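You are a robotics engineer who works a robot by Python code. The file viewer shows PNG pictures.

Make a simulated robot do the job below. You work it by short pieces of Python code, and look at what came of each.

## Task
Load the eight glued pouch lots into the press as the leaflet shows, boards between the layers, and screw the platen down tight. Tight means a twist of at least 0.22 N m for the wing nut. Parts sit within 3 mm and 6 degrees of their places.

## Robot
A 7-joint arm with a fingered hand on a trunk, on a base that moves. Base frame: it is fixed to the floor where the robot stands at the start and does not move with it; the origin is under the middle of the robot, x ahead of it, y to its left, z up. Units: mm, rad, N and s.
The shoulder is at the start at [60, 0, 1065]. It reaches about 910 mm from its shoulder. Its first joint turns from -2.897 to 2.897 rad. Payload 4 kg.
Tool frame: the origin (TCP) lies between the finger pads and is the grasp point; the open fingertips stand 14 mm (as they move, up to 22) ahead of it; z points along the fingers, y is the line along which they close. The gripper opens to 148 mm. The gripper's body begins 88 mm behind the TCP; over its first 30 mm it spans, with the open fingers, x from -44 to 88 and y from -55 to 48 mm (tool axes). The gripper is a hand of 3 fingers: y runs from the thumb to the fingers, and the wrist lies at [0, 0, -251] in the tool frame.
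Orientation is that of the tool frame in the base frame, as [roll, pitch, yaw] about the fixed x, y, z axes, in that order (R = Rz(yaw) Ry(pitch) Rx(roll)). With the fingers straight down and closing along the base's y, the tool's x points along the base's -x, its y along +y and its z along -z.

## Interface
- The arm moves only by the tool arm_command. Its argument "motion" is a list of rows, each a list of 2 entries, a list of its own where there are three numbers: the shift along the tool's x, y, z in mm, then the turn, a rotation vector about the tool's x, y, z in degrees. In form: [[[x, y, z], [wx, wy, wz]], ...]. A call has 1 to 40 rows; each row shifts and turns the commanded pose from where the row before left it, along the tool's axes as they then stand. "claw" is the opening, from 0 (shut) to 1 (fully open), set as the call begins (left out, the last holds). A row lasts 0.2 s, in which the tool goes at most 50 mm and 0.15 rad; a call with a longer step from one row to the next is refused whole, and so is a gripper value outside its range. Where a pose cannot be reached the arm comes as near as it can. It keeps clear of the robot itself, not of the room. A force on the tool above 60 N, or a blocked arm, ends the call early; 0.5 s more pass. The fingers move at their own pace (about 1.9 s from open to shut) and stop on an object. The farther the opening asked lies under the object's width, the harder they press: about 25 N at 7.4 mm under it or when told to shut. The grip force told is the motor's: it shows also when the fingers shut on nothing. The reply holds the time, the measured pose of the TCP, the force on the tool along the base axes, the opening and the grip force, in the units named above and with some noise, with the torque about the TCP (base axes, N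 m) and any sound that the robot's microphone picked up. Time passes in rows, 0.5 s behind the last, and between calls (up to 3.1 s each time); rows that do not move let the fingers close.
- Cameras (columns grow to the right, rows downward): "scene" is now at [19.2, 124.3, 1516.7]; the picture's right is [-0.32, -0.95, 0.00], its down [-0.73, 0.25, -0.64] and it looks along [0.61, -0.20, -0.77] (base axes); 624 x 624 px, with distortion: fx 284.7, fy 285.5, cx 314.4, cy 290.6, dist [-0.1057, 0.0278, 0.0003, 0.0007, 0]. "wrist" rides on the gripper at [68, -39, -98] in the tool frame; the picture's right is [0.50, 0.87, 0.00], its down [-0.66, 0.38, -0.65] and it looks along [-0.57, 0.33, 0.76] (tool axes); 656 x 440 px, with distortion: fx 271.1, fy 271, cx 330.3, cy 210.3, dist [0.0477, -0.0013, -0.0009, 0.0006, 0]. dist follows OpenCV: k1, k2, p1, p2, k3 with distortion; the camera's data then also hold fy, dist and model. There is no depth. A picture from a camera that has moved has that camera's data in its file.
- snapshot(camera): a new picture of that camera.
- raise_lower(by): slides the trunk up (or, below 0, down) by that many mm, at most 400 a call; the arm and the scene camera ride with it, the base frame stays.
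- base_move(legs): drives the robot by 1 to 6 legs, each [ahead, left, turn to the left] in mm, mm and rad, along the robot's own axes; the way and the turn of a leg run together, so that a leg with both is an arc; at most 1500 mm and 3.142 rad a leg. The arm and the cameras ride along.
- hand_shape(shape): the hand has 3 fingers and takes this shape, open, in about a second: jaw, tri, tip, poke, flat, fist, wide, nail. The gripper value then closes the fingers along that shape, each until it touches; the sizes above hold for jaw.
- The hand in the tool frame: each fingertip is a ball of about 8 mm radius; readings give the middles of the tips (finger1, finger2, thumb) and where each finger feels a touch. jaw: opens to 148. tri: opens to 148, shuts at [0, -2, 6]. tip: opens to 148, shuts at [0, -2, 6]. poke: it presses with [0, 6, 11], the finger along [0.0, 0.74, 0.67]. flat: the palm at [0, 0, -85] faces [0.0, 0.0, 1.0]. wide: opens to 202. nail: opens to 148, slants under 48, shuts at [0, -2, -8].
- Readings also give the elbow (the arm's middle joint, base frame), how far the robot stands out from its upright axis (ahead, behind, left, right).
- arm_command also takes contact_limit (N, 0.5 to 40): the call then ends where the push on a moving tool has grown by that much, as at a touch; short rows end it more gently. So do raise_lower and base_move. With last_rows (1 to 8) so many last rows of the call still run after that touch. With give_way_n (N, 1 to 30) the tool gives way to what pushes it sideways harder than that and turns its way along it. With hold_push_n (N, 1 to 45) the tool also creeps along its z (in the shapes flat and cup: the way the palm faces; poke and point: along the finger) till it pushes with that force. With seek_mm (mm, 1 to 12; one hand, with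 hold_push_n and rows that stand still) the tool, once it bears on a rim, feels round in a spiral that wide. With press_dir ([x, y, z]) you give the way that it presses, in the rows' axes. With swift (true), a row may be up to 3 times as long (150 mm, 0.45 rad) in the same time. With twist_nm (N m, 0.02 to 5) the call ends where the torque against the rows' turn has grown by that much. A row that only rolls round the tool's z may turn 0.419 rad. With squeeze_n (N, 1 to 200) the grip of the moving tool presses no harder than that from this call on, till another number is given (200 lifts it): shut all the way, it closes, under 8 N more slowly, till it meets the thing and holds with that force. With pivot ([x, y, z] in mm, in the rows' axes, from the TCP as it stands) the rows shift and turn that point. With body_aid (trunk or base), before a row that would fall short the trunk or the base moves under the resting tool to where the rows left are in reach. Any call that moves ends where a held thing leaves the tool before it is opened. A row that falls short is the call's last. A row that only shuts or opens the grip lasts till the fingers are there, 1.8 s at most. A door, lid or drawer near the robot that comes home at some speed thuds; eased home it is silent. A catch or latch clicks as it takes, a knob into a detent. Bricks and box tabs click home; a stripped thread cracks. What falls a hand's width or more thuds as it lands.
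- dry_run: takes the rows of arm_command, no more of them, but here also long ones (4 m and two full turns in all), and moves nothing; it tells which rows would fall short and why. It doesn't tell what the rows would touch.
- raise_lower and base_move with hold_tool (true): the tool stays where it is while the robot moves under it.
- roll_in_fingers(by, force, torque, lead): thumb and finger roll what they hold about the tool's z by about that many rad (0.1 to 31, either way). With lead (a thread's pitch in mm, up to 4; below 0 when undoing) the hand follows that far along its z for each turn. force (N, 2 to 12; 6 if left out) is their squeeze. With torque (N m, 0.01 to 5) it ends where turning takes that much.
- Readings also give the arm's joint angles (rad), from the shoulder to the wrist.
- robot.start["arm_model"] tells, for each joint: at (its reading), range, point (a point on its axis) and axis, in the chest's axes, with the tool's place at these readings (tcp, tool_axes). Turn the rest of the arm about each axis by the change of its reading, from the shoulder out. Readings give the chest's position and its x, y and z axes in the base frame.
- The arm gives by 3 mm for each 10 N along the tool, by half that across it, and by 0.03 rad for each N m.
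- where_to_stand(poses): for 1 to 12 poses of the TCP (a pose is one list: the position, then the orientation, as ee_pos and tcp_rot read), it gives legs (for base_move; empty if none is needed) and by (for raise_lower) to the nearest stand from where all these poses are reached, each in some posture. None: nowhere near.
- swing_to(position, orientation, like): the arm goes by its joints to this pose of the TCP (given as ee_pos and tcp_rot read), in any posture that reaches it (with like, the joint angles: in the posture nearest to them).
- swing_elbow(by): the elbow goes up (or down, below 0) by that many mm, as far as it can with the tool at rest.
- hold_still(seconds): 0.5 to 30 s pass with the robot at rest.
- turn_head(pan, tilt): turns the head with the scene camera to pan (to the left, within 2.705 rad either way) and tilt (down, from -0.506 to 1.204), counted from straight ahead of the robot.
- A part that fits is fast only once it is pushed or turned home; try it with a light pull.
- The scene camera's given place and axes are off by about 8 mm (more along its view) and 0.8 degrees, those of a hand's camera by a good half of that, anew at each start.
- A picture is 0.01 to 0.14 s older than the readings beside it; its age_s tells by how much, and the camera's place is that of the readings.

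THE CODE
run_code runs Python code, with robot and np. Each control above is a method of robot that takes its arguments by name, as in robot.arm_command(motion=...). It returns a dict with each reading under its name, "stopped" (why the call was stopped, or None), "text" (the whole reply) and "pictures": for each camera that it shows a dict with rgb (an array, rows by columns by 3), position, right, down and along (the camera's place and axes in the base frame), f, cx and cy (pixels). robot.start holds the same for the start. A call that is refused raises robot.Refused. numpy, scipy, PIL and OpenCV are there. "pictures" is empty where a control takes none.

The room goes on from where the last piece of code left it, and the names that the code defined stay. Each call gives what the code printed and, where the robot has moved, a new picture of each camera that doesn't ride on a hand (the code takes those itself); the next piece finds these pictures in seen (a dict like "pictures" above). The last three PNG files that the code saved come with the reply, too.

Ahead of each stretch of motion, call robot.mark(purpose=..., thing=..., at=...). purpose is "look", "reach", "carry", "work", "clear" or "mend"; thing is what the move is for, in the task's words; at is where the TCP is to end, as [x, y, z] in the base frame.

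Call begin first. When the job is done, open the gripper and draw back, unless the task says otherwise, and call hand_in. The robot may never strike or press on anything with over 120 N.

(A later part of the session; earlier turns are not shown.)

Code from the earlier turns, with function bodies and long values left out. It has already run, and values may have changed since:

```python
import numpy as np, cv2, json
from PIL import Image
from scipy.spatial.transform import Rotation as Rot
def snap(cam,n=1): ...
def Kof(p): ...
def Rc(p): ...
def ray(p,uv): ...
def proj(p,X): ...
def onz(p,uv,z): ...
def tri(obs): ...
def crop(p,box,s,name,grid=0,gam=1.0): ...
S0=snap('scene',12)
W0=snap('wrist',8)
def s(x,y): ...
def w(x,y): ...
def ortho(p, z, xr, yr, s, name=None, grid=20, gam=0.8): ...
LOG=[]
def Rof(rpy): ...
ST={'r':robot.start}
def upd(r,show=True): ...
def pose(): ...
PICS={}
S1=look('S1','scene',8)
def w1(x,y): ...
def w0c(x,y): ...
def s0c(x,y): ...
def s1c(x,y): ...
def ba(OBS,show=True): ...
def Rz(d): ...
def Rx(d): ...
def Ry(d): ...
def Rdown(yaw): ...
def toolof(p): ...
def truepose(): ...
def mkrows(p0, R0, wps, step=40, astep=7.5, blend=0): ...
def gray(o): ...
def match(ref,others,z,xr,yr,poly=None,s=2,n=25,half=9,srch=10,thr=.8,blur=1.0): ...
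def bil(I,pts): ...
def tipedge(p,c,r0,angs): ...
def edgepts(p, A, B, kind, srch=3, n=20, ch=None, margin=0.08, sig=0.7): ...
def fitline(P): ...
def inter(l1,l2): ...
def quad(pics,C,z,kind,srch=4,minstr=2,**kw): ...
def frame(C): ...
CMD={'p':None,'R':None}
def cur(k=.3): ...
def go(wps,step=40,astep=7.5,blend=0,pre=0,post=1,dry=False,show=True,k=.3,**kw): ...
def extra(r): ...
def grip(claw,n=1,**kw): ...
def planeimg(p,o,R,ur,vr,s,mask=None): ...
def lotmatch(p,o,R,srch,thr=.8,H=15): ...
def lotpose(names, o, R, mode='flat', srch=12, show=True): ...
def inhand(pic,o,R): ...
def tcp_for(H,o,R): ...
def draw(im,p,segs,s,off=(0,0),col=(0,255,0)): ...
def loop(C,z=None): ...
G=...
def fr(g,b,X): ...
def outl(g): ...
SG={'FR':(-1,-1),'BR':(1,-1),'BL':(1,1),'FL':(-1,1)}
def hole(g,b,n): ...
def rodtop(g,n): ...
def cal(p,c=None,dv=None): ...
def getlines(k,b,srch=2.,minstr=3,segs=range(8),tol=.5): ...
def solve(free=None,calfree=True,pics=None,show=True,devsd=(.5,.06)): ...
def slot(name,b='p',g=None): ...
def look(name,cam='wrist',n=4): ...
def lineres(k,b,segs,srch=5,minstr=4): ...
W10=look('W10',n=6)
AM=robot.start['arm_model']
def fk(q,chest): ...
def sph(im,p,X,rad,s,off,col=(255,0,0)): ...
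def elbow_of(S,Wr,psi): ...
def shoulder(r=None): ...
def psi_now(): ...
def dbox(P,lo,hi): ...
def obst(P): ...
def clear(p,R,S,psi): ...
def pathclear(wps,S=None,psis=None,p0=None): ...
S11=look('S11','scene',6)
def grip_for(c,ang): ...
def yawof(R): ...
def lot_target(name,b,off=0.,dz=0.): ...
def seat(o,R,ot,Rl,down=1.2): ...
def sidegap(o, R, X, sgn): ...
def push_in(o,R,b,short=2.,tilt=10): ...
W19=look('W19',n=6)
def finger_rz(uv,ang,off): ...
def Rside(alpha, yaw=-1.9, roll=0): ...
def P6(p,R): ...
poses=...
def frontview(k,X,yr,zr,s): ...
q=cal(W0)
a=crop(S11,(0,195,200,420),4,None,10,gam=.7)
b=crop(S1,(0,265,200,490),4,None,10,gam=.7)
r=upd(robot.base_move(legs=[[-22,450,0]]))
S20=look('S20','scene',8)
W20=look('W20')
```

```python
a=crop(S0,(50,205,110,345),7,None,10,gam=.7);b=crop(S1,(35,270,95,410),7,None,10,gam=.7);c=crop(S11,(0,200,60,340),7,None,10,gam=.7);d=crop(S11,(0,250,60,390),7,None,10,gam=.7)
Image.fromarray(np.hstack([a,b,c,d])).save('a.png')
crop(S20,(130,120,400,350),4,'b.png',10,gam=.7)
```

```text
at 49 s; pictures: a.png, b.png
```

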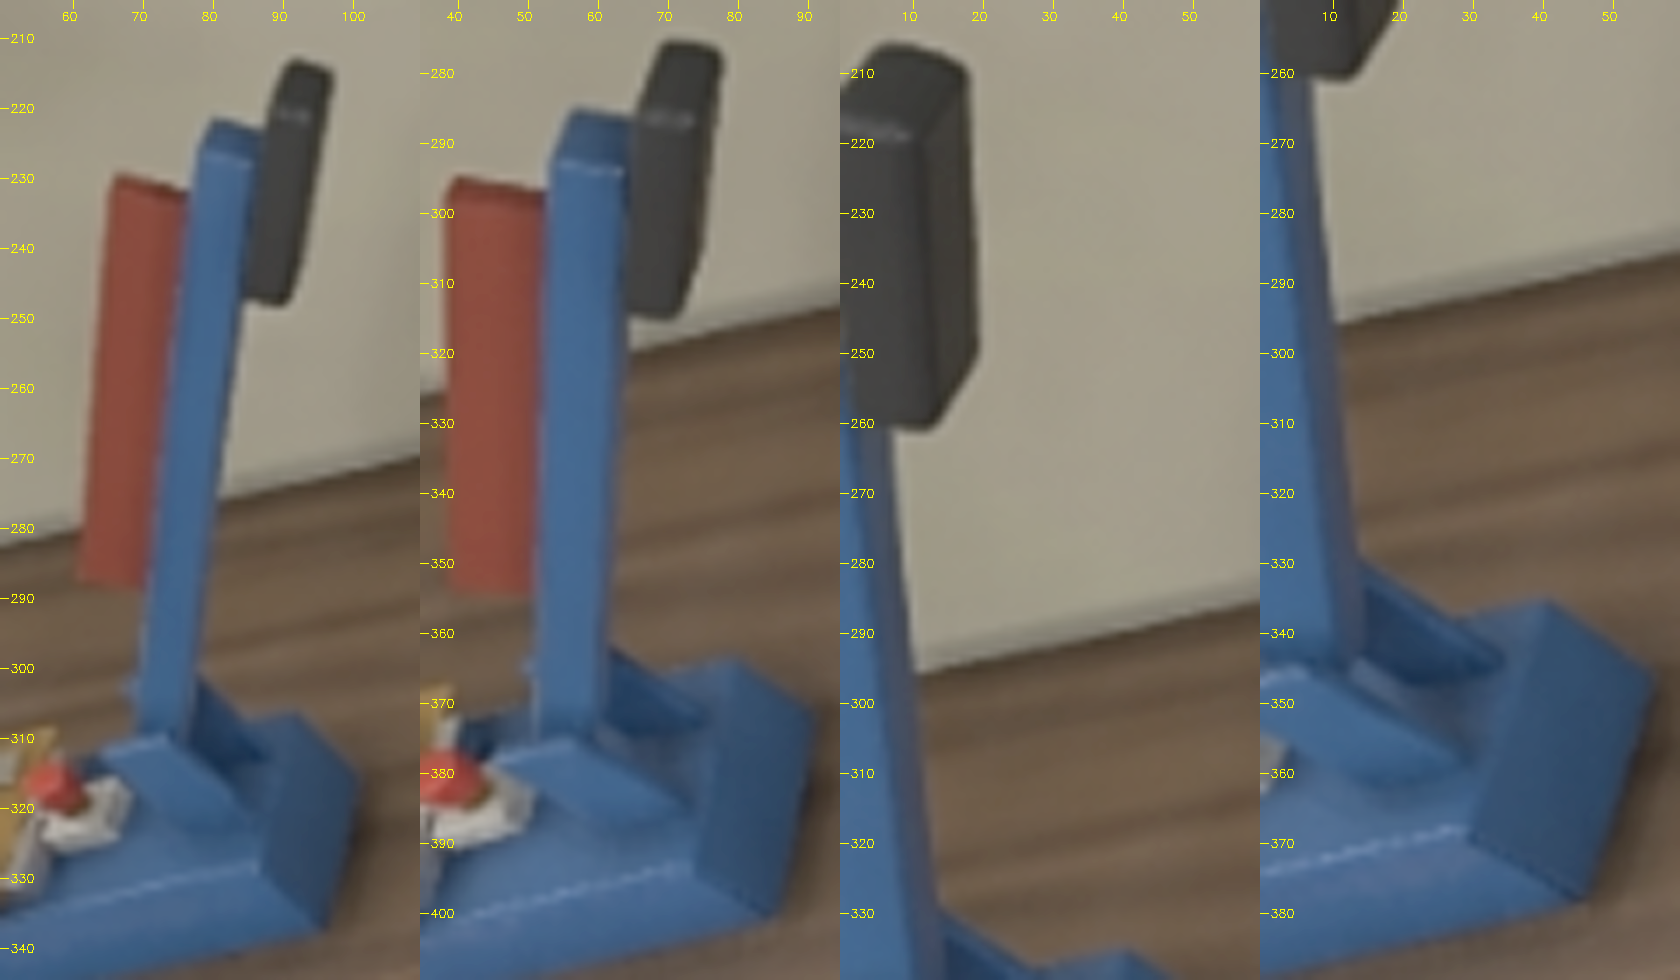

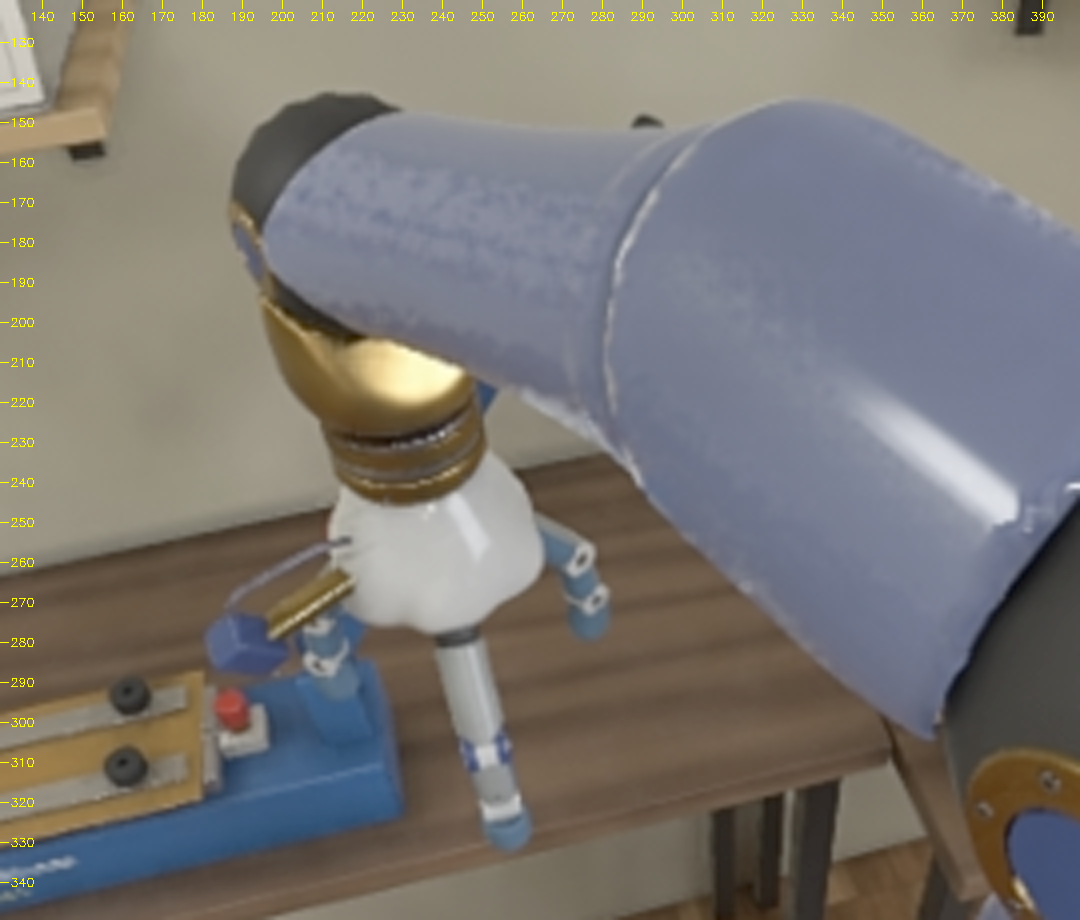

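```python
A_,B_,C_=cal(S0),cal(S1),cal(S11)
for n,a,b,c in[('arm bottom',(76.5,310),(59.5,375),(10.5,344)),('arm top',(85,227.5),(63.5,294),None),('handle bot',(90.5,248),(71,314.5),(13,260.5)),('handle top f',(93.5,221),(74,286.5),(10.5,218.5)),('handle top b',(97,215),(78,278),(18,210)),('body top',(86.5,328),(73.5,386.5),(29.5,368)),('body bot',(96,337),(85.5,400.5),(46,378.5))]:
    print(n,*tri([(A_,a),(B_,b)]+([(C_,c)] if c else [])))
print('ledge L', tri([(cal(S20),(411,118)),(C_,(192.3,149)),(A_,(206.5,174))]))
for z in(1170,): print('other ledge',onz(cal(S20),[(156,147),(161,113)],z))
```

```text
arm bottom [658.06 629.39 893.87] [array([-0.2, -0.2]), array([ 0.4, -0.3]), array([-0.2,  0.6])]
arm top [ 658.08  459.21 1143.68] [array([0.3, 0.1]), array([-0.4, -0.1])]
handle bot [ 658.73  479.91 1086.  ] [array([-0.2,  0.2]), array([ 0.4, -0. ]), array([-0.3, -0.3])]
handle top f [ 662.05  435.35 1152.53] [array([0.6, 0.2]), array([-0.4, -0.4]), array([-0.5,  0.1])]
handle top b [ 679.75  429.61 1155.09] [array([0.4, 0.5]), array([-0.1, -0.3]), array([-0.6, -0.3])]
body top [670.21 663.58 794.18] [array([-0.9,  0. ]), array([-0.6,  2.5]), array([ 2.3, -3. ])]
body bot [631.74 630.43 783.08] [array([0.2, 0.2]), array([-0. ,  0.1]), array([-0.3, -0.4])]
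ledge L (array([ 743.79,  162.56, 1170.59]), [array([-0.1, -1. ]), array([-0.3,  0.2]), array([0.5, 0.6])])
other ledge [[ 762.32  665.92 1170.  ]
 [ 957.22  665.68 1170.  ]]
at 49 s; pictures: none, as the robot has not moved
```

```python
QR=np.array(AM['range'])
def fk2(q):
    pts=np.array(AM['point'],float);ax=np.array(AM['axis'],float);ax/=np.linalg.norm(ax,axis=1)[:,None];t=np.array(AM['tcp'],float);T=np.array(AM['tool_axes'],float).T
    for i in range(7):
        R=Rot.from_rotvec(ax[i]*(q[i]-AM['at'][i])).as_matrix();c=pts[i].copy()
        pts[i+1:]=c+(pts[i+1:]-c)@R.T;ax[i+1:]=ax[i+1:]@R.T;t=c+R@(t-c);T=R@T
    return pts,ax,t,T
def ik(q,p,R):
    q=q.copy()
    for it in range(30):
        pts,ax,t,T=fk2(q);e=np.r_[(p-t)/300,Rot.from_matrix(R@T.T).as_rotvec()]
        if np.linalg.norm(e)<1e-3: break
        J=np.r_[np.cross(ax,t-pts).T/300,ax.T];act=np.ones(7)
        for _ in range(3):
            Ja=J*act;dq=Ja.T@np.linalg.solve(Ja@Ja.T+1e-4*np.eye(6),e);hit=((q+dq>QR[:,1])|(q+dq<QR[:,0]))&(act>0)
            if not hit.any(): break
            act[hit]=0
        q=np.clip(q+dq*min(1,.2/np.abs(dq).max()),QR[:,0],QR[:,1])
    return q,np.linalg.norm(e)*300
def dseg(P,A,B):
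    A=np.array(A,float);d=np.array(B,float)-A;t=np.clip((P-A)@d/(d@d),0,1);return np.linalg.norm(P-A-t[:,None]*d,axis=1)
def obst(P):
    Q=P.copy();Q[:,0]-=(P[:,1]+63)*.03
    L=(Q-[731,0,1177])@Ry(29.3)
    return {'ledge':dbox(Q,[721,-292,1157],[980,166,1178]),'leaf':dbox(L,[-2,-282,0],[10,150,300]),'wall':925-Q[:,0],'rwall':P[:,1]+455,
      'lever':np.minimum(dseg(P,[672,637,900],[672,468,1150])-15,dseg(P,[672,490,1092],[672,442,1158])-17),'sealer':dbox(P,[630,630,700],[718,1200,880]),
      'table':np.minimum(dbox(P,[478,-460,750],[940,315,782]),dbox(P,[590,310,750],[940,1500,782])),
      'rods':np.min([dseg(P,hole(G,'p',n),rodtop(G,n)) for n in SG],axis=0)-4}
def sim(wps,q=None,chest=None,CR=None,start=None,show=True):
    r=ST['r'];q=np.array(r['joint angles'],float) if q is None else q
    chest=np.array(r['chest position'],float) if chest is None else np.array(chest,float);CR=np.array(r['chest axes']).T if CR is None else CR
    pts,ax,t,T=fk2(q);pa,Ra=chest+CR@t,CR@T
    for wp in wps:
        pb=np.array(wp[0],float);Rb=Ra if wp[1] is None else wp[1];rv=Rot.from_matrix(Ra.T@Rb).as_rotvec()
        n=int(max(np.linalg.norm(pb-pa)/15,np.linalg.norm(rv)/.05))+1;m=(1e9,'');em=0
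        for i in range(1,n+1):
            p=pa+(pb-pa)*i/n;R=Ra@Rot.from_rotvec(rv*i/n).as_matrix();q,e=ik(q,CR.T@(p-chest),CR.T@R);em=max(em,e)
            pts=chest+fk2(q)[0]@CR.T;P=np.r_[np.linspace(pts[1],pts[3],10),np.linspace(pts[3],pts[5],20),np.linspace(pts[5],p-115*R[:,2],8),[p+R@[72,-42,-102]]]
            rad=np.r_[np.full(10,44),np.linspace(44,36,20),np.linspace(36,44,8),18]
            m=min(m,min((float((v-rad).min()),k) for k,v in obst(P).items()))
        if show: print(np.round(pb),'clear %d %s'%m,'err %.1f'%em,'q',q,'elbow',np.round(pts[3]))
        pa,Ra=pb,Rb
    return q
RDRAG=Rz(-1.9)@Ry(-30)@Rdown(-60)
print(RDRAG)
def boardpath(): return [([600,330,950],Ry(-12)@Rdown(-30)),([790,70,900],RDRAG),([850,63,852],None),([853,173,852],None),([800,260,900],None),([690,335,880],Rside(35,25)),([720,320,832],Rside(18)),([830,318,830],None),([830,318,860],Rside(-12)),([800,310,935],Rside(-15)),([604,240,920],None),([604,240,860],Rside(0)),([604,270,825],Rside(30)),([604,330,830],Rside(30))]
for z in(915,800,720):
    print('trunk',z);q=np.array(ST['r']['joint angles']);p,R=truepose();c=np.array(ST['r']['chest position']);c[2]=z
    q=sim([(p,R)],q,c,show=False);sim(boardpath(),q,c)
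```

```text
[[ 0.77  0.4   0.5 ]
 [ 0.47 -0.88 -0.02]
 [ 0.43  0.25 -0.87]]
trunk 915
[600. 330. 950.] clear 42 lever err 0.0 q [ 0.06 -0.1  -0.27  1.96  0.05  1.08  0.16] elbow [ 246.  436. 1254.]
[790.  70. 900.] clear 36 ledge err 0.3 q [ 0.5   0.69 -0.39  1.14  0.7   1.03  0.04] elbow [ 449.  316. 1153.]
[850.  63. 852.] clear 33 ledge err 0.3 q [ 0.51  0.92 -0.37  0.87  0.71  1.04  0.13] elbow [ 491.  292. 1092.]
[853. 173. 852.] clear 48 ledge err 0.3 q [ 0.27  0.7  -0.39  1.28  0.68  0.82  0.18] elbow [ 476.  366. 1151.]
[800. 260. 900.] clear 47 ledge err 0.0 q [ 0.05  0.4  -0.45  1.62  0.56  0.73  0.3 ] elbow [ 406.  421. 1213.]
[690. 335. 880.] clear 15 lever err 0.0 q [-1.3   0.7  -1.39  2.14 -0.43  0.49  1.59] elbow [ 341.  650. 1168.]
[720. 320. 832.] clear -31 lever err 0.0 q [-0.98  1.21 -1.19  1.68 -0.23  0.97  1.84] elbow [ 453.  691. 1023.]
[830. 318. 830.] clear -47 lever err 0.3 q [-0.67  1.33 -1.12  1.09 -0.19  1.23  1.76] elbow [527. 622. 979.]
[830. 318. 860.] clear -40 lever err 0.0 q [-0.68  1.62 -1.29  1.01 -0.39  1.35  1.9 ] elbow [530. 628. 888.]
[800. 310. 935.] clear -25 sealer err 0.0 q [-0.81  1.52 -1.37  1.28 -0.47  1.21  1.87] elbow [506. 662. 925.]
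[604. 240. 920.] clear -21 lever err 0.0 q [-1.15  1.58 -1.39  2.17 -0.51  0.7   2.16] elbow [417. 738. 907.]
[604. 240. 860.] clear 18 table err 0.0 q [-1.14  1.4  -1.3   2.17 -0.43  0.66  2.11] elbow [420. 732. 962.]
[604. 270. 825.] clear 19 table err 0.3 q [-1.11  0.9  -1.26  2.18 -0.34  0.65  1.87] elbow [ 400.  671. 1116.]
[604. 330. 830.] clear 24 lever err 0.2 q [-1.24  0.88 -1.24  2.14 -0.3   0.82  1.91] elbow [ 367.  687. 1119.]
trunk 800
[600. 330. 950.] clear 42 lever err 0.3 q [ 0.06 -0.1  -0.27  1.61  0.04  1.44  0.19] elbow [ 245.  436. 1139.]
[790.  70. 900.] clear 36 ledge err 0.0 q [ 0.55  0.72 -0.42  0.72  0.66  1.37  0.23] elbow [ 448.  301. 1030.]
[850.  63. 852.] clear 10 rods err 2.4 q [ 0.6   1.03 -0.43  0.28  0.71  1.44  0.38] elbow [488. 258. 945.]
[853. 173. 852.] clear 28 rods err 0.2 q [ 0.26  0.66 -0.48  1.01  0.62  1.12  0.33] elbow [ 466.  369. 1046.]
[800. 260. 900.] clear 47 ledge err 0.0 q [ 0.01  0.35 -0.54  1.34  0.46  1.05  0.46] elbow [ 392.  425. 1105.]
[690. 335. 880.] clear 15 lever err 0.0 q [-0.81  0.08 -0.62  1.96 -1.03  1.1   1.82] elbow [ 301.  471. 1133.]
[720. 320. 832.] clear -13 lever err 0.3 q [-0.7   0.65 -0.66  1.63 -0.89  1.35  2.08] elbow [ 435.  573. 1050.]
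[830. 318. 830.] clear -19 lever err 0.0 q [-0.47  0.96 -0.59  1.02 -0.78  1.46  1.84] elbow [518. 557. 968.]
[830. 318. 860.] clear -10 lever err 0.0 q [-0.56  1.16 -0.78  1.08 -1.05  1.52  1.99] elbow [530. 593. 910.]
[800. 310. 935.] clear -10 lever err 0.0 q [-0.65  1.   -0.86  1.26 -1.14  1.48  1.98] elbow [500. 601. 962.]
[604. 240. 920.] clear -7 lever err 0.0 q [-0.98  0.63 -1.06  2.17 -1.37  1.37  2.48] elbow [ 392.  605. 1061.]
[604. 240. 860.] clear 18 table err 0.3 q [-0.95  0.56 -0.98  2.17 -1.22  1.26  2.43] elbow [ 386.  587. 1074.]
[604. 270. 825.] clear 19 table err 0.0 q [-0.93  0.26 -0.91  2.08 -0.93  1.19  2.13] elbow [ 334.  515. 1120.]
[604. 330. 830.] clear 24 lever err 0.2 q [-1.02  0.27 -0.85  2.03 -0.85  1.32  2.16] elbow [ 329.  528. 1118.]
trunk 720
[600. 330. 950.] clear 42 lever err 0.0 q [ 0.09 -0.03 -0.26  1.27  0.07  1.7   0.18] elbow [ 272.  434. 1058.]
[790.  70. 900.] clear 22 rods err 17.1 q [ 0.58  0.92 -1.37  0.24  1.59  1.73  0.36] elbow [454. 265. 917.]
[850.  63. 852.] clear -9 rods err 29.9 q [ 0.55  1.12 -2.21  0.24  2.45  1.68  0.43] elbow [479. 265. 887.]
[853. 173. 852.] clear -31 rods err 24.5 q [ 0.28  1.22 -2.44  0.59  2.54  1.91  0.48] elbow [533. 336. 862.]
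[800. 260. 900.] clear 18 rods err 0.1 q [-0.14  1.1  -2.21  1.02  1.93  2.    0.27] elbow [538. 454. 891.]
[690. 335. 880.] clear 7 table err 0.0 q [-0.8   1.56 -2.55  1.77  1.27  1.56 -0.  ] elbow [496. 671. 755.]
[720. 320. 832.] clear -41 table err 0.3 q [-0.64  1.83 -2.56  1.51  1.06  1.57  0.58] elbow [526. 627. 664.]
[830. 318. 830.] clear -43 table err 0.0 q [-0.44  1.61 -2.54  0.86  1.1   1.68  0.93] elbow [561. 567. 736.]
[830. 318. 860.] clear -42 table err 0.0 q [-0.48  1.85 -2.56  1.03  0.76  1.38  1.02] elbow [551. 578. 655.]
[800. 310. 935.] clear -40 table err 0.3 q [-0.5   1.8  -2.56  1.17  0.71  1.25  0.89] elbow [550. 588. 675.]
[604. 240. 920.] clear -40 table err 0.0 q [-0.77  2.01 -2.4   2.1   0.9   0.76  0.43] elbow [492. 646. 601.]
[604. 240. 860.] clear -25 table err 0.3 q [-0.85  1.94 -2.33  2.09  0.92  0.94  0.42] elbow [480. 669. 622.]
[604. 270. 825.] clear -15 table err 0.3 q [-0.9   1.6  -2.32  1.94  0.87  1.3   0.36] elbow [479. 691. 734.]
[604. 330. 830.] clear 23 lever err 0.2 q [-0.99  1.64 -2.37  1.89  0.8   1.43  0.44] elbow [455. 712. 722.]
at 49 s; pictures: none, as the robot has not moved
```

```python
for a,b in zip(LOG[:-1],LOG[1:]):
    if np.linalg.norm(np.array(a['ee_pos'])-b['ee_pos'])>60 and np.linalg.norm(np.array(a['chest position'])-b['chest position'])<10:
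        q=sim([(b['ee_pos'],Rof(b['tcp_rot']))],np.array(a['joint angles']),a['chest position'],np.eye(3),show=False)
        print(np.round(b['ee_pos']),'from',np.array(a['joint angles']),'\n   real',np.array(b['joint angles']),'\n   sim ',q)
p,R=truepose()
for tgt in [([830,318,830],Rside(18)),([830,318,900],Rside(-15)),([604,240,920],Rside(-15))]:
    r=robot.dry_run(motion=mkrows(p,R,[([600,330,950],Rdown(-30)),tgt],400,60));print(r['text'],list(r))
```

```text
[ 628. -205.  926.] from [ 0.43  0.15 -0.01  1.9   0.    1.1  -2.01] 
   real [ 0.32  0.36 -0.24  1.96  0.11  0.83 -0.61] 
   sim  [ 0.32  0.36 -0.24  1.96  0.11  0.83 -0.61]
[ 643. -209.  835.] from [ 0.32  0.36 -0.24  1.96  0.11  0.83 -0.61] 
   real [ 0.34  0.58 -0.21  1.95  0.2   0.63 -0.54] 
   sim  [ 0.33  0.58 -0.22  1.95  0.21  0.63 -0.54]
[669. 124. 902.] from [ 0.32  0.53 -0.23  1.95  0.18  0.68 -0.51] 
   real [-0.34  0.41 -0.04  1.96  0.01  0.77  0.43] 
   sim  [-0.44  0.41 -0.16  1.96  0.08  0.77  0.36]
[665. 126. 824.] from [-0.34  0.41 -0.04  1.96  0.01  0.77  0.43] 
   real [-0.34  0.56 -0.04  2.02  0.02  0.55  0.43] 
   sim  [-0.34  0.56 -0.03  2.02  0.03  0.54  0.42]
[640. 149. 951.] from [-0.33  0.57 -0.03  2.03  0.02  0.53  0.41] 
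   real [-0.41  0.27 -0.03  1.99  0.    0.87  0.51] 
   sim  [-0.41  0.27 -0.03  1.99  0.    0.87  0.51]
[ 668. -277.  858.] from [-0.43  0.12 -0.05  1.7  -0.    1.31  0.51] 
   real [ 0.3   0.46 -0.42  1.55  0.2   1.17 -0.86] 
   sim  [ 0.32  0.46 -0.39  1.55  0.19  1.17 -0.85]
[ 817. -290.  830.] from [ 0.3   0.46 -0.42  1.55  0.2   1.17 -0.86] 
   real [ 0.37  0.98 -0.34  0.7   0.28  1.49 -0.7 ] 
   sim  [ 0.36  0.98 -0.35  0.7   0.29  1.5  -0.7 ]
[559. 106. 823.] from [ 0.39  1.02 -0.33  0.59  0.28  1.57 -0.68] 
   real [-0.25 -0.    0.1   2.27 -0.02  0.87  0.3 ] 
   sim  [-0.51 -0.01 -0.15  2.27 -0.01  0.87  0.3 ]
[590. 127. 950.] from [-0.27 -0.09  0.14  2.34 -0.09  0.72  0.41] 
   real [-0.26 -0.04  0.12  1.88  0.01  1.29  0.37] 
   sim  [-0.26 -0.03  0.11  1.87  0.    1.3   0.37]
every row is in reach
fingertips at the last pose, as now bent (base frame): [[894.0, 300.0, 863.0], [768.0, 303.0, 862.0], [832.0, 334.0, 760.0]] ['stopped', 'text', 'every row is in reach', 'fingertips at the last pose, as now bent (base frame)', 'pictures']
every row is in reach
fingertips at the last pose, as now bent (base frame): [[894.0, 320.0, 936.0], [768.0, 324.0, 936.0], [830.0, 293.0, 832.0]] ['stopped', 'text', 'every row is in reach', 'fingertips at the last pose, as now bent (base frame)', 'pictures']
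every row is in reach
fingertips at the last pose, as now bent (base frame): [[668.0, 242.0, 956.0], [542.0, 245.0, 956.0], [604.0, 215.0, 852.0]] ['stopped', 'text', 'every row is in reach', 'fingertips at the last pose, as now bent (base frame)', 'pictures']
at 49 s; pictures: scene
```

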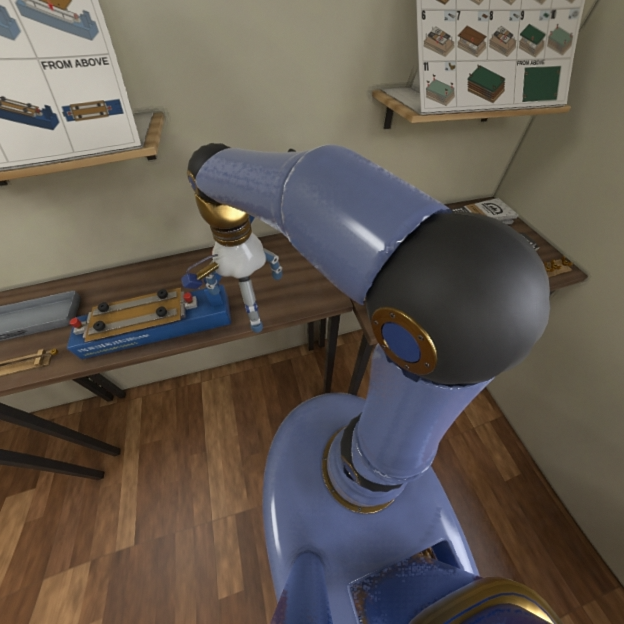

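```python
import time
ims=[]
for k,n in(('W10','FL'),('W19','FL'),('W10','BL'),('W1','FR')):
    h=hole(G,'b1',n);ims.append(ortho(cal(PICS[k]),h[2],(h[0]-40,h[0]+40),(h[1]-25,h[1]+25),8,grid=10))
    ims[-1]=cv2.resize(ims[-1],(400,640))
Image.fromarray(np.hstack(ims)).save('a.png')
def posture(p,R,psi,chest,q0):
    CR=np.array(ST['r']['chest axes']).T;pl,Rl=CR.T@(np.array(p,float)-chest),CR.T@R
    q,e=ik(q0,pl,Rl)
    for it in range(60):
        pts,ax,t,T=fk2(q);S=pts[1];v=pts[5]-S;v/=np.linalg.norm(v);up=np.array([0,0,1.])-v[2]*v;up/=np.linalg.norm(up);E=pts[3]-S
        cu=np.arctan2(E@np.cross(up,v),E@up)
        if abs(cu-psi)<.01: break
        J=np.r_[np.cross(ax,t-pts).T/300,ax.T];n=np.linalg.svd(J)[2][-1]
        dE=(np.cross(ax[:3],pts[3]-pts[:3]).T@n[:3]);Ep=E-(E@v)*v;dpsi=dE@np.cross(Ep,v)/(Ep@Ep)
        q,e=ik(np.clip(q+n*np.clip((psi-cu)/dpsi,-.15,.15),QR[:,0],QR[:,1]),pl,Rl)
    return q,cu,e
def side_path(): return [([715,318,836],Rside(22)),([829,312,833],None),([829,312,878],Rside(-6)),([815,300,925],Rside(-16)),([604,240,925],None),([604,240,903],None),([604,240,845],Rside(15)),([604,265,828],Rside(33)),([604,310,828],None),([604,320,900],None)]
q0=np.array([-0.3,0.5,0,1.6,-1.2,1.6,2.0])
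for z in(915,830):
  for psi in(-.2,-.6):
    c=np.array(ST['r']['chest position']);c[2]=z
    q,cu,e=posture([715,318,880],Rside(22),psi,c,q0);print('trunk',z,'psi',round(cu,2),q,e);sim(side_path(),q,c)
```

```text
trunk 915 psi -0.2 [ 0.02  0.65  0.33  1.7  -1.25  1.63  2.4 ] 0.1136751081023026
[715. 318. 836.] clear -19 lever err 0.2 q [ 0.01  0.73  0.32  1.71 -1.27  1.59  2.5 ] elbow [ 497.  452. 1143.]
[829. 312. 833.] clear -7 lever err 0.0 q [-0.03  1.02  0.28  1.11 -1.34  1.65  2.19] elbow [ 551.  462. 1060.]
[829. 312. 878.] clear 0 lever err 0.0 q [-0.16  1.16  0.07  1.07 -1.57  1.85  2.21] elbow [ 564.  499. 1018.]
[815. 300. 925.] clear 7 lever err 0.2 q [-0.18  1.09 -0.01  1.19 -1.66  1.89  2.24] elbow [ 557.  498. 1039.]
[604. 240. 925.] clear 9 lever err 0.3 q [-0.09  0.68  0.01  2.17 -1.53  1.88  2.84] elbow [ 484.  466. 1155.]
[604. 240. 903.] clear 15 table err 0.2 q [-0.09  0.74  0.01  2.16 -1.52  1.88  2.89] elbow [ 499.  467. 1139.]
[604. 240. 845.] clear 22 table err 0.0 q [ 0.05  0.53  0.17  2.19 -1.38  1.47  2.72] elbow [ 447.  441. 1188.]
[604. 265. 828.] clear 33 table err 0.0 q [ 0.14  0.39  0.26  2.18 -1.2   1.24  2.54] elbow [ 406.  432. 1213.]
[604. 310. 828.] clear 35 lever err 0.2 q [ 0.06  0.41  0.31  2.16 -1.12  1.32  2.58] elbow [ 411.  445. 1211.]
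[604. 320. 900.] clear 11 lever err 0.0 q [ 0.07  0.25  0.34  2.09 -1.03  1.41  2.39] elbow [ 364.  449. 1232.]
trunk 915 psi -0.6 [ 0.38  0.82  0.88  1.7  -1.5   1.92  2.46] 0.0002251422725751446
[715. 318. 836.] clear -1 lever err 0.2 q [ 0.36  0.9   0.84  1.71 -1.53  1.91  2.55] elbow [ 516.  370. 1105.]
[829. 312. 833.] clear 16 wall err 0.0 q [ 0.18  1.13  0.74  1.11 -1.69  1.87  2.2 ] elbow [ 561.  410. 1035.]
[829. 312. 878.] clear 16 wall err 0.0 q [-0.01  1.19  0.39  1.07 -1.83  2.    2.19] elbow [ 571.  460. 1009.]
[815. 300. 925.] clear 20 wall err 0.0 q [-0.06  1.1   0.2   1.19 -1.81  2.    2.22] elbow [ 561.  470. 1036.]
[604. 240. 925.] clear 22 lever err 0.3 q [ 0.07  0.69  0.2   2.17 -1.58  1.99  2.84] elbow [ 487.  434. 1153.]
[604. 240. 903.] clear 15 table err 0.2 q [ 0.07  0.75  0.19  2.16 -1.57  1.99  2.89] elbow [ 502.  434. 1137.]
[604. 240. 845.] clear 22 table err 0.0 q [ 0.22  0.56  0.38  2.19 -1.43  1.56  2.74] elbow [ 450.  412. 1183.]
[604. 265. 828.] clear 33 table err 0.0 q [ 0.33  0.42  0.48  2.18 -1.25  1.32  2.57] elbow [ 408.  406. 1210.]
[604. 310. 828.] clear 35 lever err 0.2 q [ 0.25  0.44  0.53  2.16 -1.17  1.4   2.62] elbow [ 417.  420. 1206.]
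[604. 320. 900.] clear 11 lever err 0.0 q [ 0.27  0.28  0.57  2.09 -1.07  1.47  2.42] elbow [ 369.  431. 1230.]
trunk 830 psi -0.2 [ 0.06  0.52  0.39  1.62 -1.25  1.71  2.22] 0.000342628323094388
[715. 318. 836.] clear -11 lever err 0.3 q [ 0.06  0.59  0.38  1.67 -1.26  1.67  2.32] elbow [ 460.  445. 1092.]
[829. 312. 833.] clear 3 lever err 0.0 q [-0.01  0.91  0.33  1.06 -1.36  1.73  2.04] elbow [ 534.  458. 1008.]
[829. 312. 878.] clear 16 wall err 0.3 q [-0.14  1.01  0.13  1.09 -1.64  1.88  2.08] elbow [547. 489. 980.]
[815. 300. 925.] clear 20 wall err 0.2 q [-0.14  0.94  0.05  1.2  -1.74  1.91  2.09] elbow [ 536.  487. 1000.]
[604. 240. 925.] clear 29 lever err 0.3 q [-0.04  0.44  0.07  2.19 -1.61  1.91  2.6 ] elbow [ 422.  454. 1119.]
[604. 240. 903.] clear 15 table err 0.2 q [-0.04  0.5   0.07  2.19 -1.6   1.91  2.67] elbow [ 439.  454. 1108.]
[604. 240. 845.] clear 22 table err 0.0 q [ 0.07  0.31  0.19  2.16 -1.33  1.5   2.48] elbow [ 384.  442. 1139.]
[604. 265. 828.] clear 33 table err 0.0 q [ 0.13  0.2   0.24  2.11 -1.09  1.31  2.28] elbow [ 348.  440. 1153.]
[604. 310. 828.] clear 35 lever err 0.2 q [ 0.05  0.22  0.29  2.09 -1.03  1.4   2.33] elbow [ 354.  449. 1151.]
[604. 320. 900.] clear 11 lever err 0.0 q [ 0.05  0.12  0.31  1.96 -0.97  1.53  2.15] elbow [ 320.  452. 1160.]
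trunk 830 psi -0.6 [ 0.44  0.71  0.99  1.62 -1.5   2.    2.28] 0.148222322537066
[715. 318. 836.] clear 1 lever err 0.3 q [ 0.43  0.77  0.96  1.67 -1.52  1.98  2.38] elbow [ 485.  367. 1056.]
[829. 312. 833.] clear 16 wall err 0.0 q [ 0.2   1.03  0.82  1.06 -1.73  1.95  2.04] elbow [546. 409. 983.]
[829. 312. 878.] clear 16 wall err 0.3 q [ 0.    1.04  0.41  1.09 -1.86  2.    2.05] elbow [553. 457. 972.]
[815. 300. 925.] clear 20 wall err 0.2 q [-0.02  0.95  0.27  1.2  -1.9   2.01  2.06] elbow [541. 459. 996.]
[604. 240. 925.] clear 37 table err 0.3 q [ 0.12  0.45  0.25  2.19 -1.65  1.98  2.6 ] elbow [ 424.  432. 1118.]
[604. 240. 903.] clear 15 table err 0.2 q [ 0.11  0.51  0.25  2.19 -1.63  1.99  2.66] elbow [ 441.  431. 1107.]
[604. 240. 845.] clear 22 table err 0.0 q [ 0.24  0.33  0.39  2.16 -1.36  1.56  2.49] elbow [ 386.  425. 1138.]
[604. 265. 828.] clear 33 table err 0.0 q [ 0.31  0.21  0.44  2.11 -1.11  1.35  2.3 ] elbow [ 349.  428. 1152.]
[604. 310. 828.] clear 35 lever err 0.2 q [ 0.23  0.24  0.49  2.09 -1.05  1.44  2.36] elbow [ 357.  436. 1150.]
[604. 320. 900.] clear 11 lever err 0.0 q [ 0.24  0.13  0.51  1.96 -0.99  1.55  2.16] elbow [ 322.  445. 1160.]
at 49 s; pictures: a.png
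```

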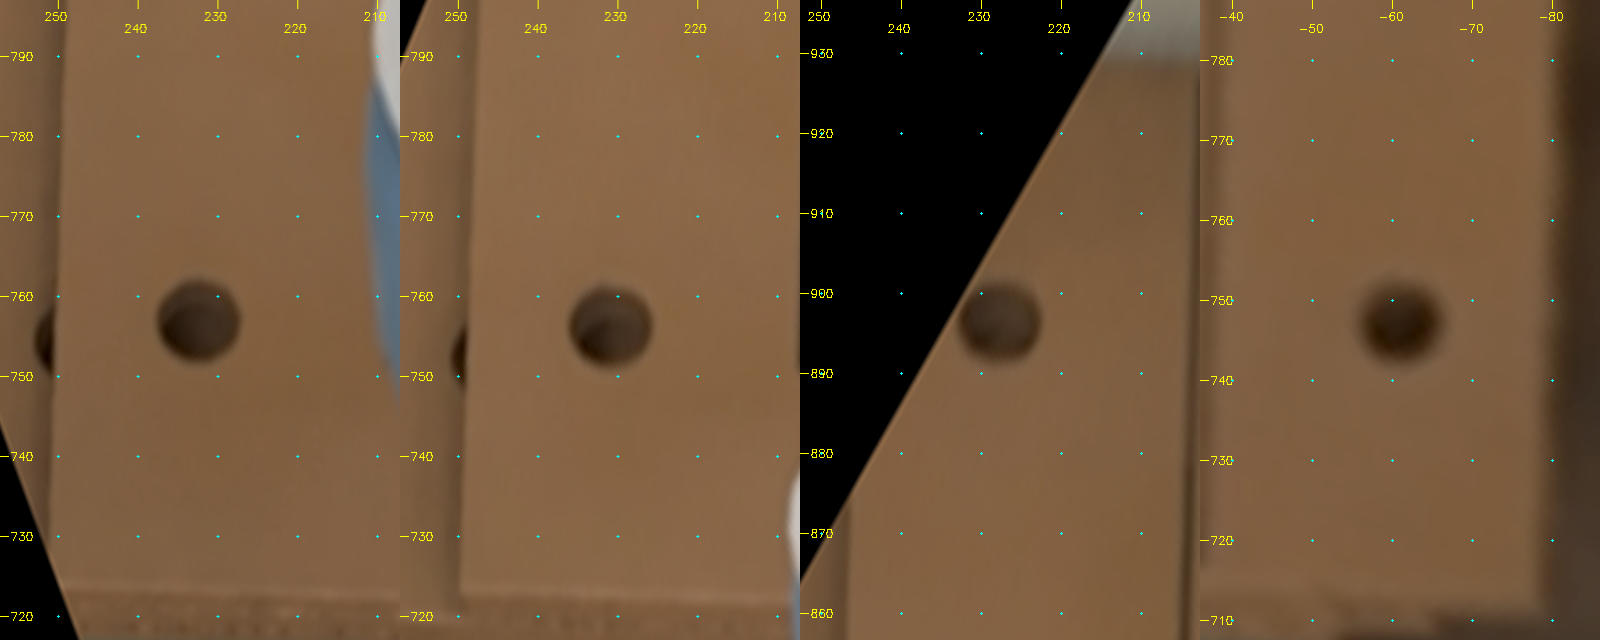

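```python
R0S=np.array([[1,0,0],[0,0,1],[0,-1,0.]]).T
def Rs(alpha,yaw=15,edge=0.,base=-1.9):
    # alpha: pitch about the tool's own x; edge: further pitch about the board's short edge
    return Rz(base)@Rx(edge)@Rz(yaw)@Rx(alpha)@R0S
def side_path(): return [([700,312,880],Rs(25,40)),([705,312,833],Rs(20,32)),([834,309,833],Rs(20,15)),([834,309,878],Rs(0,15,-6)),([820,295,925],Rs(0,15,-16)),([608,236,925],None),([608,236,903],None),([608,236,845],Rs(15)),([608,262,828],Rs(33)),([595,300,828],None),([585,300,900],Rs(45,30))]
drag=[([600,330,950],Ry(-12)@Rdown(-30)),([790,70,900],RDRAG),([850,63,852],None),([853,173,852],None),([790,250,930],None)]
q=sim(drag,show=False);print(q)
for y,z in((446,915),(300,915),(220,915)):
    c=np.array([186.,y,z]);q1=sim([(np.array(ST['r']['ee_pos'])+[0,y-446,0],None)]+drag,chest=c,show=False)
    print('base y',y,z);sim(side_path(),q1,c)
print('446, elbow to the right');c=np.array([186.,446,915]);q2,cu,e=posture([700,312,880],Rs(25,40),-.6,c,q);sim(side_path(),q2,c)
```

```text
[ 0.06  0.36 -0.47  1.58  0.53  0.81  0.32]
base y 446 915
[700. 312. 880.] clear 54 lever err 0.1 q [-1.34  0.96 -1.53  2.34 -0.49  0.01  1.61] elbow [ 347.  705. 1108.]
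[705. 312. 833.] clear 28 table err 0.0 q [-1.27  1.21 -1.38  2.26 -0.33  0.11  1.77] elbow [ 375.  737. 1029.]
[834. 309. 833.] clear -39 lever err 0.0 q [-0.82  1.24 -1.17  1.45 -0.23  0.79  1.7 ] elbow [ 492.  657. 1011.]
[834. 309. 878.] clear -38 lever err 0.0 q [-0.89  1.55 -1.37  1.44 -0.37  0.85  1.9 ] elbow [486. 684. 915.]
[820. 295. 925.] clear -26 sealer err 0.0 q [-0.92  1.62 -1.47  1.53 -0.45  0.79  1.94] elbow [481. 688. 894.]
[608. 236. 925.] clear -13 sealer err 0.0 q [-1.27  1.8  -1.47  2.39 -0.47  0.27  2.16] elbow [379. 746. 834.]
[608. 236. 903.] clear 30 table err 0.3 q [-1.28  1.83 -1.41  2.37 -0.44  0.29  2.2 ] elbow [375. 744. 822.]
[608. 236. 845.] clear 28 table err 0.3 q [-1.22  1.25 -1.4   2.4  -0.48  0.21  2.01] elbow [ 392.  734. 1016.]
[608. 262. 828.] clear 33 table err 0.3 q [-1.2   0.82 -1.38  2.36 -0.51  0.34  1.83] elbow [ 372.  666. 1140.]
[595. 300. 828.] clear 48 table err 0.0 q [-1.34  0.81 -1.39  2.39 -0.47  0.44  1.86] elbow [ 338.  678. 1143.]
[585. 300. 900.] clear 61 table err 0.0 q [-1.94  0.4  -2.08  2.42 -0.6   0.53  1.44] elbow [ 236.  563. 1233.]
base y 300 915
[700. 312. 880.] clear 54 lever err 0.0 q [-1.14  0.41 -0.68  2.17 -1.24  0.94  2.36] elbow [ 334.  434. 1213.]
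[705. 312. 833.] clear 28 table err 0.0 q [-1.1   0.66 -0.64  2.06 -1.12  0.98  2.48] elbow [ 372.  494. 1162.]
[834. 309. 833.] clear 3 lever err 0.0 q [-0.71  1.04 -0.53  1.2  -0.78  1.31  2.06] elbow [ 491.  484. 1058.]
[834. 309. 878.] clear 4 lever err 0.3 q [-0.8   1.22 -0.69  1.17 -0.98  1.46  2.13] elbow [ 491.  517. 1003.]
[820. 295. 925.] clear 22 lever err 0.2 q [-0.86  1.19 -0.77  1.31 -1.09  1.46  2.14] elbow [ 478.  525. 1015.]
[608. 236. 925.] clear 30 lever err 0.3 q [-1.25  0.88 -0.84  2.24 -1.13  1.36  2.63] elbow [ 361.  552. 1110.]
[608. 236. 903.] clear 30 table err 0.0 q [-1.22  0.95 -0.8   2.22 -1.09  1.34  2.67] elbow [ 370.  561. 1092.]
[608. 236. 845.] clear 28 table err 0.3 q [-1.17  0.64 -0.75  2.25 -0.99  1.1   2.57] elbow [ 358.  493. 1169.]
[608. 262. 828.] clear 33 table err 0.0 q [-1.1   0.45 -0.7   2.22 -0.85  1.01  2.39] elbow [ 345.  440. 1207.]
[595. 300. 828.] clear 48 table err 0.0 q [-1.17  0.45 -0.65  2.19 -0.78  1.09  2.41] elbow [ 335.  449. 1205.]
[585. 300. 900.] clear 61 table err 0.0 q [-1.23 -0.04 -0.66  2.29 -0.91  1.17  2.14] elbow [ 272.  306. 1253.]
base y 220 915
[700. 312. 880.] clear 54 lever err 0.0 q [-1.15  0.49 -0.53  1.99 -1.08  1.09  2.3 ] elbow [ 339.  381. 1198.]
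[705. 312. 833.] clear 28 table err 0.0 q [-1.12  0.72 -0.51  1.87 -0.99  1.16  2.39] elbow [ 371.  432. 1147.]
[834. 309. 833.] clear 22 lever err 0.0 q [-0.74  1.15 -0.47  0.93 -0.74  1.52  2.  ] elbow [ 494.  423. 1022.]
[834. 309. 878.] clear 23 table err 0.3 q [-0.81  1.32 -0.63  0.87 -0.95  1.66  1.99] elbow [492. 445. 969.]
[820. 295. 925.] clear 30 table err 0.2 q [-0.88  1.26 -0.71  1.07 -1.06  1.64  2.  ] elbow [475. 456. 993.]
[608. 236. 925.] clear 40 table err 0.3 q [-1.3   0.88 -0.73  2.07 -1.01  1.55  2.51] elbow [ 344.  478. 1110.]
[608. 236. 903.] clear 30 table err 0.3 q [-1.28  0.93 -0.7   2.06 -0.98  1.53  2.54] elbow [ 352.  487. 1093.]
[608. 236. 845.] clear 28 table err 0.3 q [-1.22  0.68 -0.63  2.08 -0.83  1.28  2.51] elbow [ 348.  431. 1159.]
[608. 262. 828.] clear 33 table err 0.3 q [-1.15  0.51 -0.58  2.06 -0.7   1.17  2.38] elbow [ 343.  387. 1193.]
[595. 300. 828.] clear 48 table err 0.0 q [-1.2   0.54 -0.54  2.   -0.64  1.25  2.4 ] elbow [ 336.  398. 1188.]
[585. 300. 900.] clear 61 table err 0.0 q [-1.26  0.12 -0.53  2.13 -0.75  1.24  2.17] elbow [ 286.  280. 1246.]
446, elbow to the right
[700. 312. 880.] clear 82 lever err 0.0 q [ 0.97  0.61  1.32  2.34 -1.91  1.47  2.35] elbow [ 388.  300. 1186.]
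[705. 312. 833.] clear 28 table err 0.0 q [ 0.68  0.8   1.07  2.26 -1.97  1.72  2.53] elbow [ 462.  309. 1137.]
[834. 309. 833.] clear 28 table err 0.0 q [ 0.36  1.08  0.91  1.45 -1.92  1.81  2.23] elbow [ 543.  362. 1054.]
[834. 309. 878.] clear 23 table err 0.3 q [ 0.21  1.11  0.67  1.44 -2.14  2.    2.26] elbow [ 558.  399. 1039.]
[820. 295. 925.] clear 30 table err 0.0 q [ 0.16  1.    0.49  1.53 -2.13  2.    2.26] elbow [ 545.  412. 1070.]
[608. 236. 925.] clear 40 table err 0.3 q [ 0.24  0.63  0.35  2.39 -1.85  2.01  2.86] elbow [ 469.  403. 1166.]
[608. 236. 903.] clear 30 table err 0.0 q [ 0.19  0.7   0.29  2.37 -1.83  2.    2.93] elbow [ 488.  409. 1150.]
[608. 236. 845.] clear 28 table err 0.0 q [ 0.36  0.48  0.5   2.4  -1.69  1.49  2.8 ] elbow [ 424.  396. 1199.]
[608. 262. 828.] clear 33 table err 0.0 q [ 0.47  0.32  0.6   2.36 -1.47  1.17  2.56] elbow [ 376.  402. 1225.]
[595. 300. 828.] clear 48 table err 0.0 q [ 0.4   0.32  0.65  2.39 -1.38  1.23  2.61] elbow [ 376.  414. 1226.]
[585. 300. 900.] clear 61 table err 0.0 q [ 0.57 -0.19  0.56  2.42 -0.96  0.72  1.77] elbow [ 228.  481. 1251.]
at 49 s; pictures: none, as the robot has not moved
```

```python
r=upd(robot.base_move(legs=[[13,-220,0]]));print(r['chest position'],r['chest axes'][0]);CMD['p']=None
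RDRAG=Rz(-1.9)@Ry(-35)@Rdown(-60)
tips=np.array(r['fingertips']);low=(RDRAG@tips[1]+RDRAG@tips[2])/2;print(RDRAG@tips.T,low)
c0=fr(G,'b1',[0,-18,0]);pd=c0+[0,0,8.5]-low;print(pd)
wps=[([640,230,965],Ry(-20)@Rdown(-30)),(pd+[-75,15,85],RDRAG),(pd+[0,0,14],None)]
q=sim(wps+[(pd,None),(pd+Rz(-1.9)@[0,108,0],None),([790,250,930],None)]);sim(side_path(),q)
```

```text
pos [581.2 350.8 949.4] rpy [3.14, -0.001, 1.564] F [-0.2, 0.2, 0.2] T [-0.02, -0.01, -0.01] w 128.0 g 0.0 stop None
[197.2, 226.3, 915.1] [1.0, -0.0078, 0.0]
[[ 62.47 -28.16 -23.89]
 [ -2.18 -61.76  62.58]
 [ 37.67 -26.08 -26.11]] [-26.02   0.41 -26.1 ]
[847.52  64.9  864.85]
[640. 230. 965.] clear 81 lever err 0.2 q [-0.08 -0.18 -0.05  2.02 -0.02  0.95  0.55] elbow [ 233.  222. 1253.]
[773.  80. 950.] clear 40 ledge err 0.0 q [ 0.12  0.15 -0.27  1.81  0.4   0.64  0.45] elbow [ 340.  206. 1243.]
[848.  65. 879.] clear 31 ledge err 0.0 q [ 0.17  0.43 -0.21  1.65  0.53  0.54  0.36] elbow [ 426.  188. 1206.]
[848.  65. 865.] clear 51 ledge err 0.0 q [ 0.18  0.45 -0.19  1.67  0.55  0.5   0.33] elbow [ 430.  185. 1203.]
[851. 173. 865.] clear 50 ledge err 0.2 q [-0.14  0.4  -0.3   1.75  0.4   0.42  0.65] elbow [ 420.  237. 1212.]
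[790. 250. 930.] clear 49 ledge err 0.0 q [-0.53  0.16 -0.5   1.88  0.05  0.51  1.1 ] elbow [ 339.  253. 1243.]
[700. 312. 880.] clear 53 rods err 0.0 q [-1.28  0.49 -0.67  2.04 -1.04  1.04  2.29] elbow [ 333.  395. 1199.]
[705. 312. 833.] clear 28 table err 0.0 q [-1.22  0.73 -0.63  1.92 -0.93  1.09  2.38] elbow [ 363.  450. 1146.]
[834. 309. 833.] clear 17 lever err 0.0 q [-0.81  1.13 -0.56  1.04 -0.68  1.45  2.01] elbow [ 492.  440. 1032.]
[834. 309. 878.] clear 23 table err 0.3 q [-0.88  1.3  -0.71  0.98 -0.88  1.6   2.02] elbow [490. 464. 978.]
[820. 295. 925.] clear 30 table err 0.2 q [-0.94  1.26 -0.79  1.16 -0.99  1.58  2.02] elbow [473. 474. 995.]
[608. 236. 925.] clear 40 table err 0.3 q [-1.4   0.92 -0.83  2.12 -0.96  1.47  2.49] elbow [ 335.  498. 1101.]
[608. 236. 903.] clear 30 table err 0.3 q [-1.37  0.97 -0.79  2.11 -0.93  1.45  2.52] elbow [ 342.  507. 1084.]
[608. 236. 845.] clear 28 table err 0.3 q [-1.32  0.7  -0.74  2.13 -0.79  1.22  2.48] elbow [ 341.  448. 1156.]
[608. 262. 828.] clear 33 table err 0.3 q [-1.26  0.52 -0.7   2.11 -0.67  1.13  2.36] elbow [ 339.  401. 1194.]
[595. 300. 828.] clear 48 table err 0.0 q [-1.31  0.54 -0.65  2.05 -0.6   1.21  2.37] elbow [ 331.  411. 1189.]
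[585. 300. 900.] clear 61 table err 0.0 q [-1.41  0.09 -0.67  2.17 -0.76  1.24  2.19] elbow [ 289.  278. 1248.]
at 51 s; pictures: scene
```

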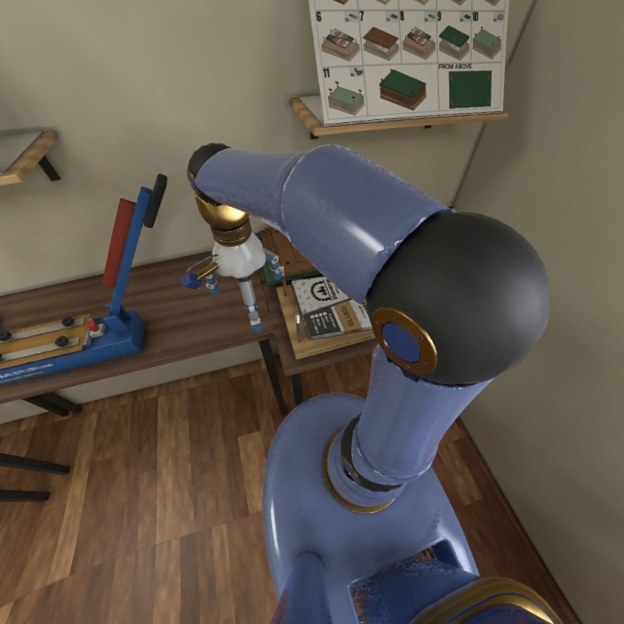

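```python
W21=look('W21',n=6);S21=look('S21','scene',6)
lotpose(['W21'],[643.4,115.7,815],Rz(88),'flat');lotpose(['W21'],[553.6,119,815],Rz(-91.3),'flat')
def overlay(k,box,s,name,extra=[]):
    q=cal(PICS[k]);im=crop(PICS[k],box,s,None,20,gam=.75)
    draw(im,q,[(hole(G,'p',n),rodtop(G,n)) for n in SG]+extra,s,box[:2]);Image.fromarray(im).save(name)
overlay('W21',(100,60,560,400),3,'a.png')
r=go(wps,blend=1,post=2)
W22=look('W22',n=4);S22=look('S22','scene',4);print(r['joint angles'],r['elbow'])
lineres('W22','b1',range(8),srch=5,minstr=3);crop(W22,(0,0,656,440),1.5,'w.png',gam=.7)
```

```text
['W21'] lot [642.62 119.22 815.99] yaw,pitch,roll [88.03  0.    0.  ] n [68] rms 0.09
['W21'] lot [552.93 122.38 815.9 ] yaw,pitch,roll [-91.23   0.     0.  ] n [66] rms 0.09
pos [847.2  64.4 878.2] rpy [2.803, -0.523, 0.581] F [-0.4, -0.3, 0.3] T [0.03, 0.02, 0.01] w 128.0 g 0.0 stop None
  true [847.89  64.56 879.39] err [ 0.37 -0.34  0.55] [-0.08 -0.13  0.01] rows 16
  > mean force: [0.43, 0.0, -0.45]
  > joints allow a turn about the tool's z of: [2.967, -4.538]
[0.176, 0.433, -0.204, 1.646, 0.529, 0.538, 0.351] [428.1, 187.6, 1206.6]
0 [-1.1 -1.2 -1.2 -1.1 -1.1 -1.1 -1.1 -1.1 -1.1 -1.1 -1.2 -1.2 -1.2 -1.2 -1.2 -1.2 -1.2 -1.2 -1.2 -1.2]
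1 [-1.6 -1.4 -1.6 -1.7 -1.6 -1.7 -1.7 -1.7 -1.8 -1.7 -1.8 -1.8 -1.8 -1.8]
3 [1.5 1.5 1.4 1.4 1.4 1.4 1.3 1.2 1.2 1.2 1.2 1.2 1.1 1.2 1.1 0.9]
5 [0.7 0.6 0.6 0.6 0.4]
6 [-1.2 -1.3 -1.3 -1.2 -1.2 -1.3 -1.2 -1.1 -1.3 -1.1]
7 [-2.2 -1.  -0.9 -0.9 -1.  -1.1 -1.1 -1.1 -1.1 -1.1 -1.2 -1.2 -1.3 -1.3 -1.3 -1.4]
at 55 s; pictures: scene, a.png, w.png
```

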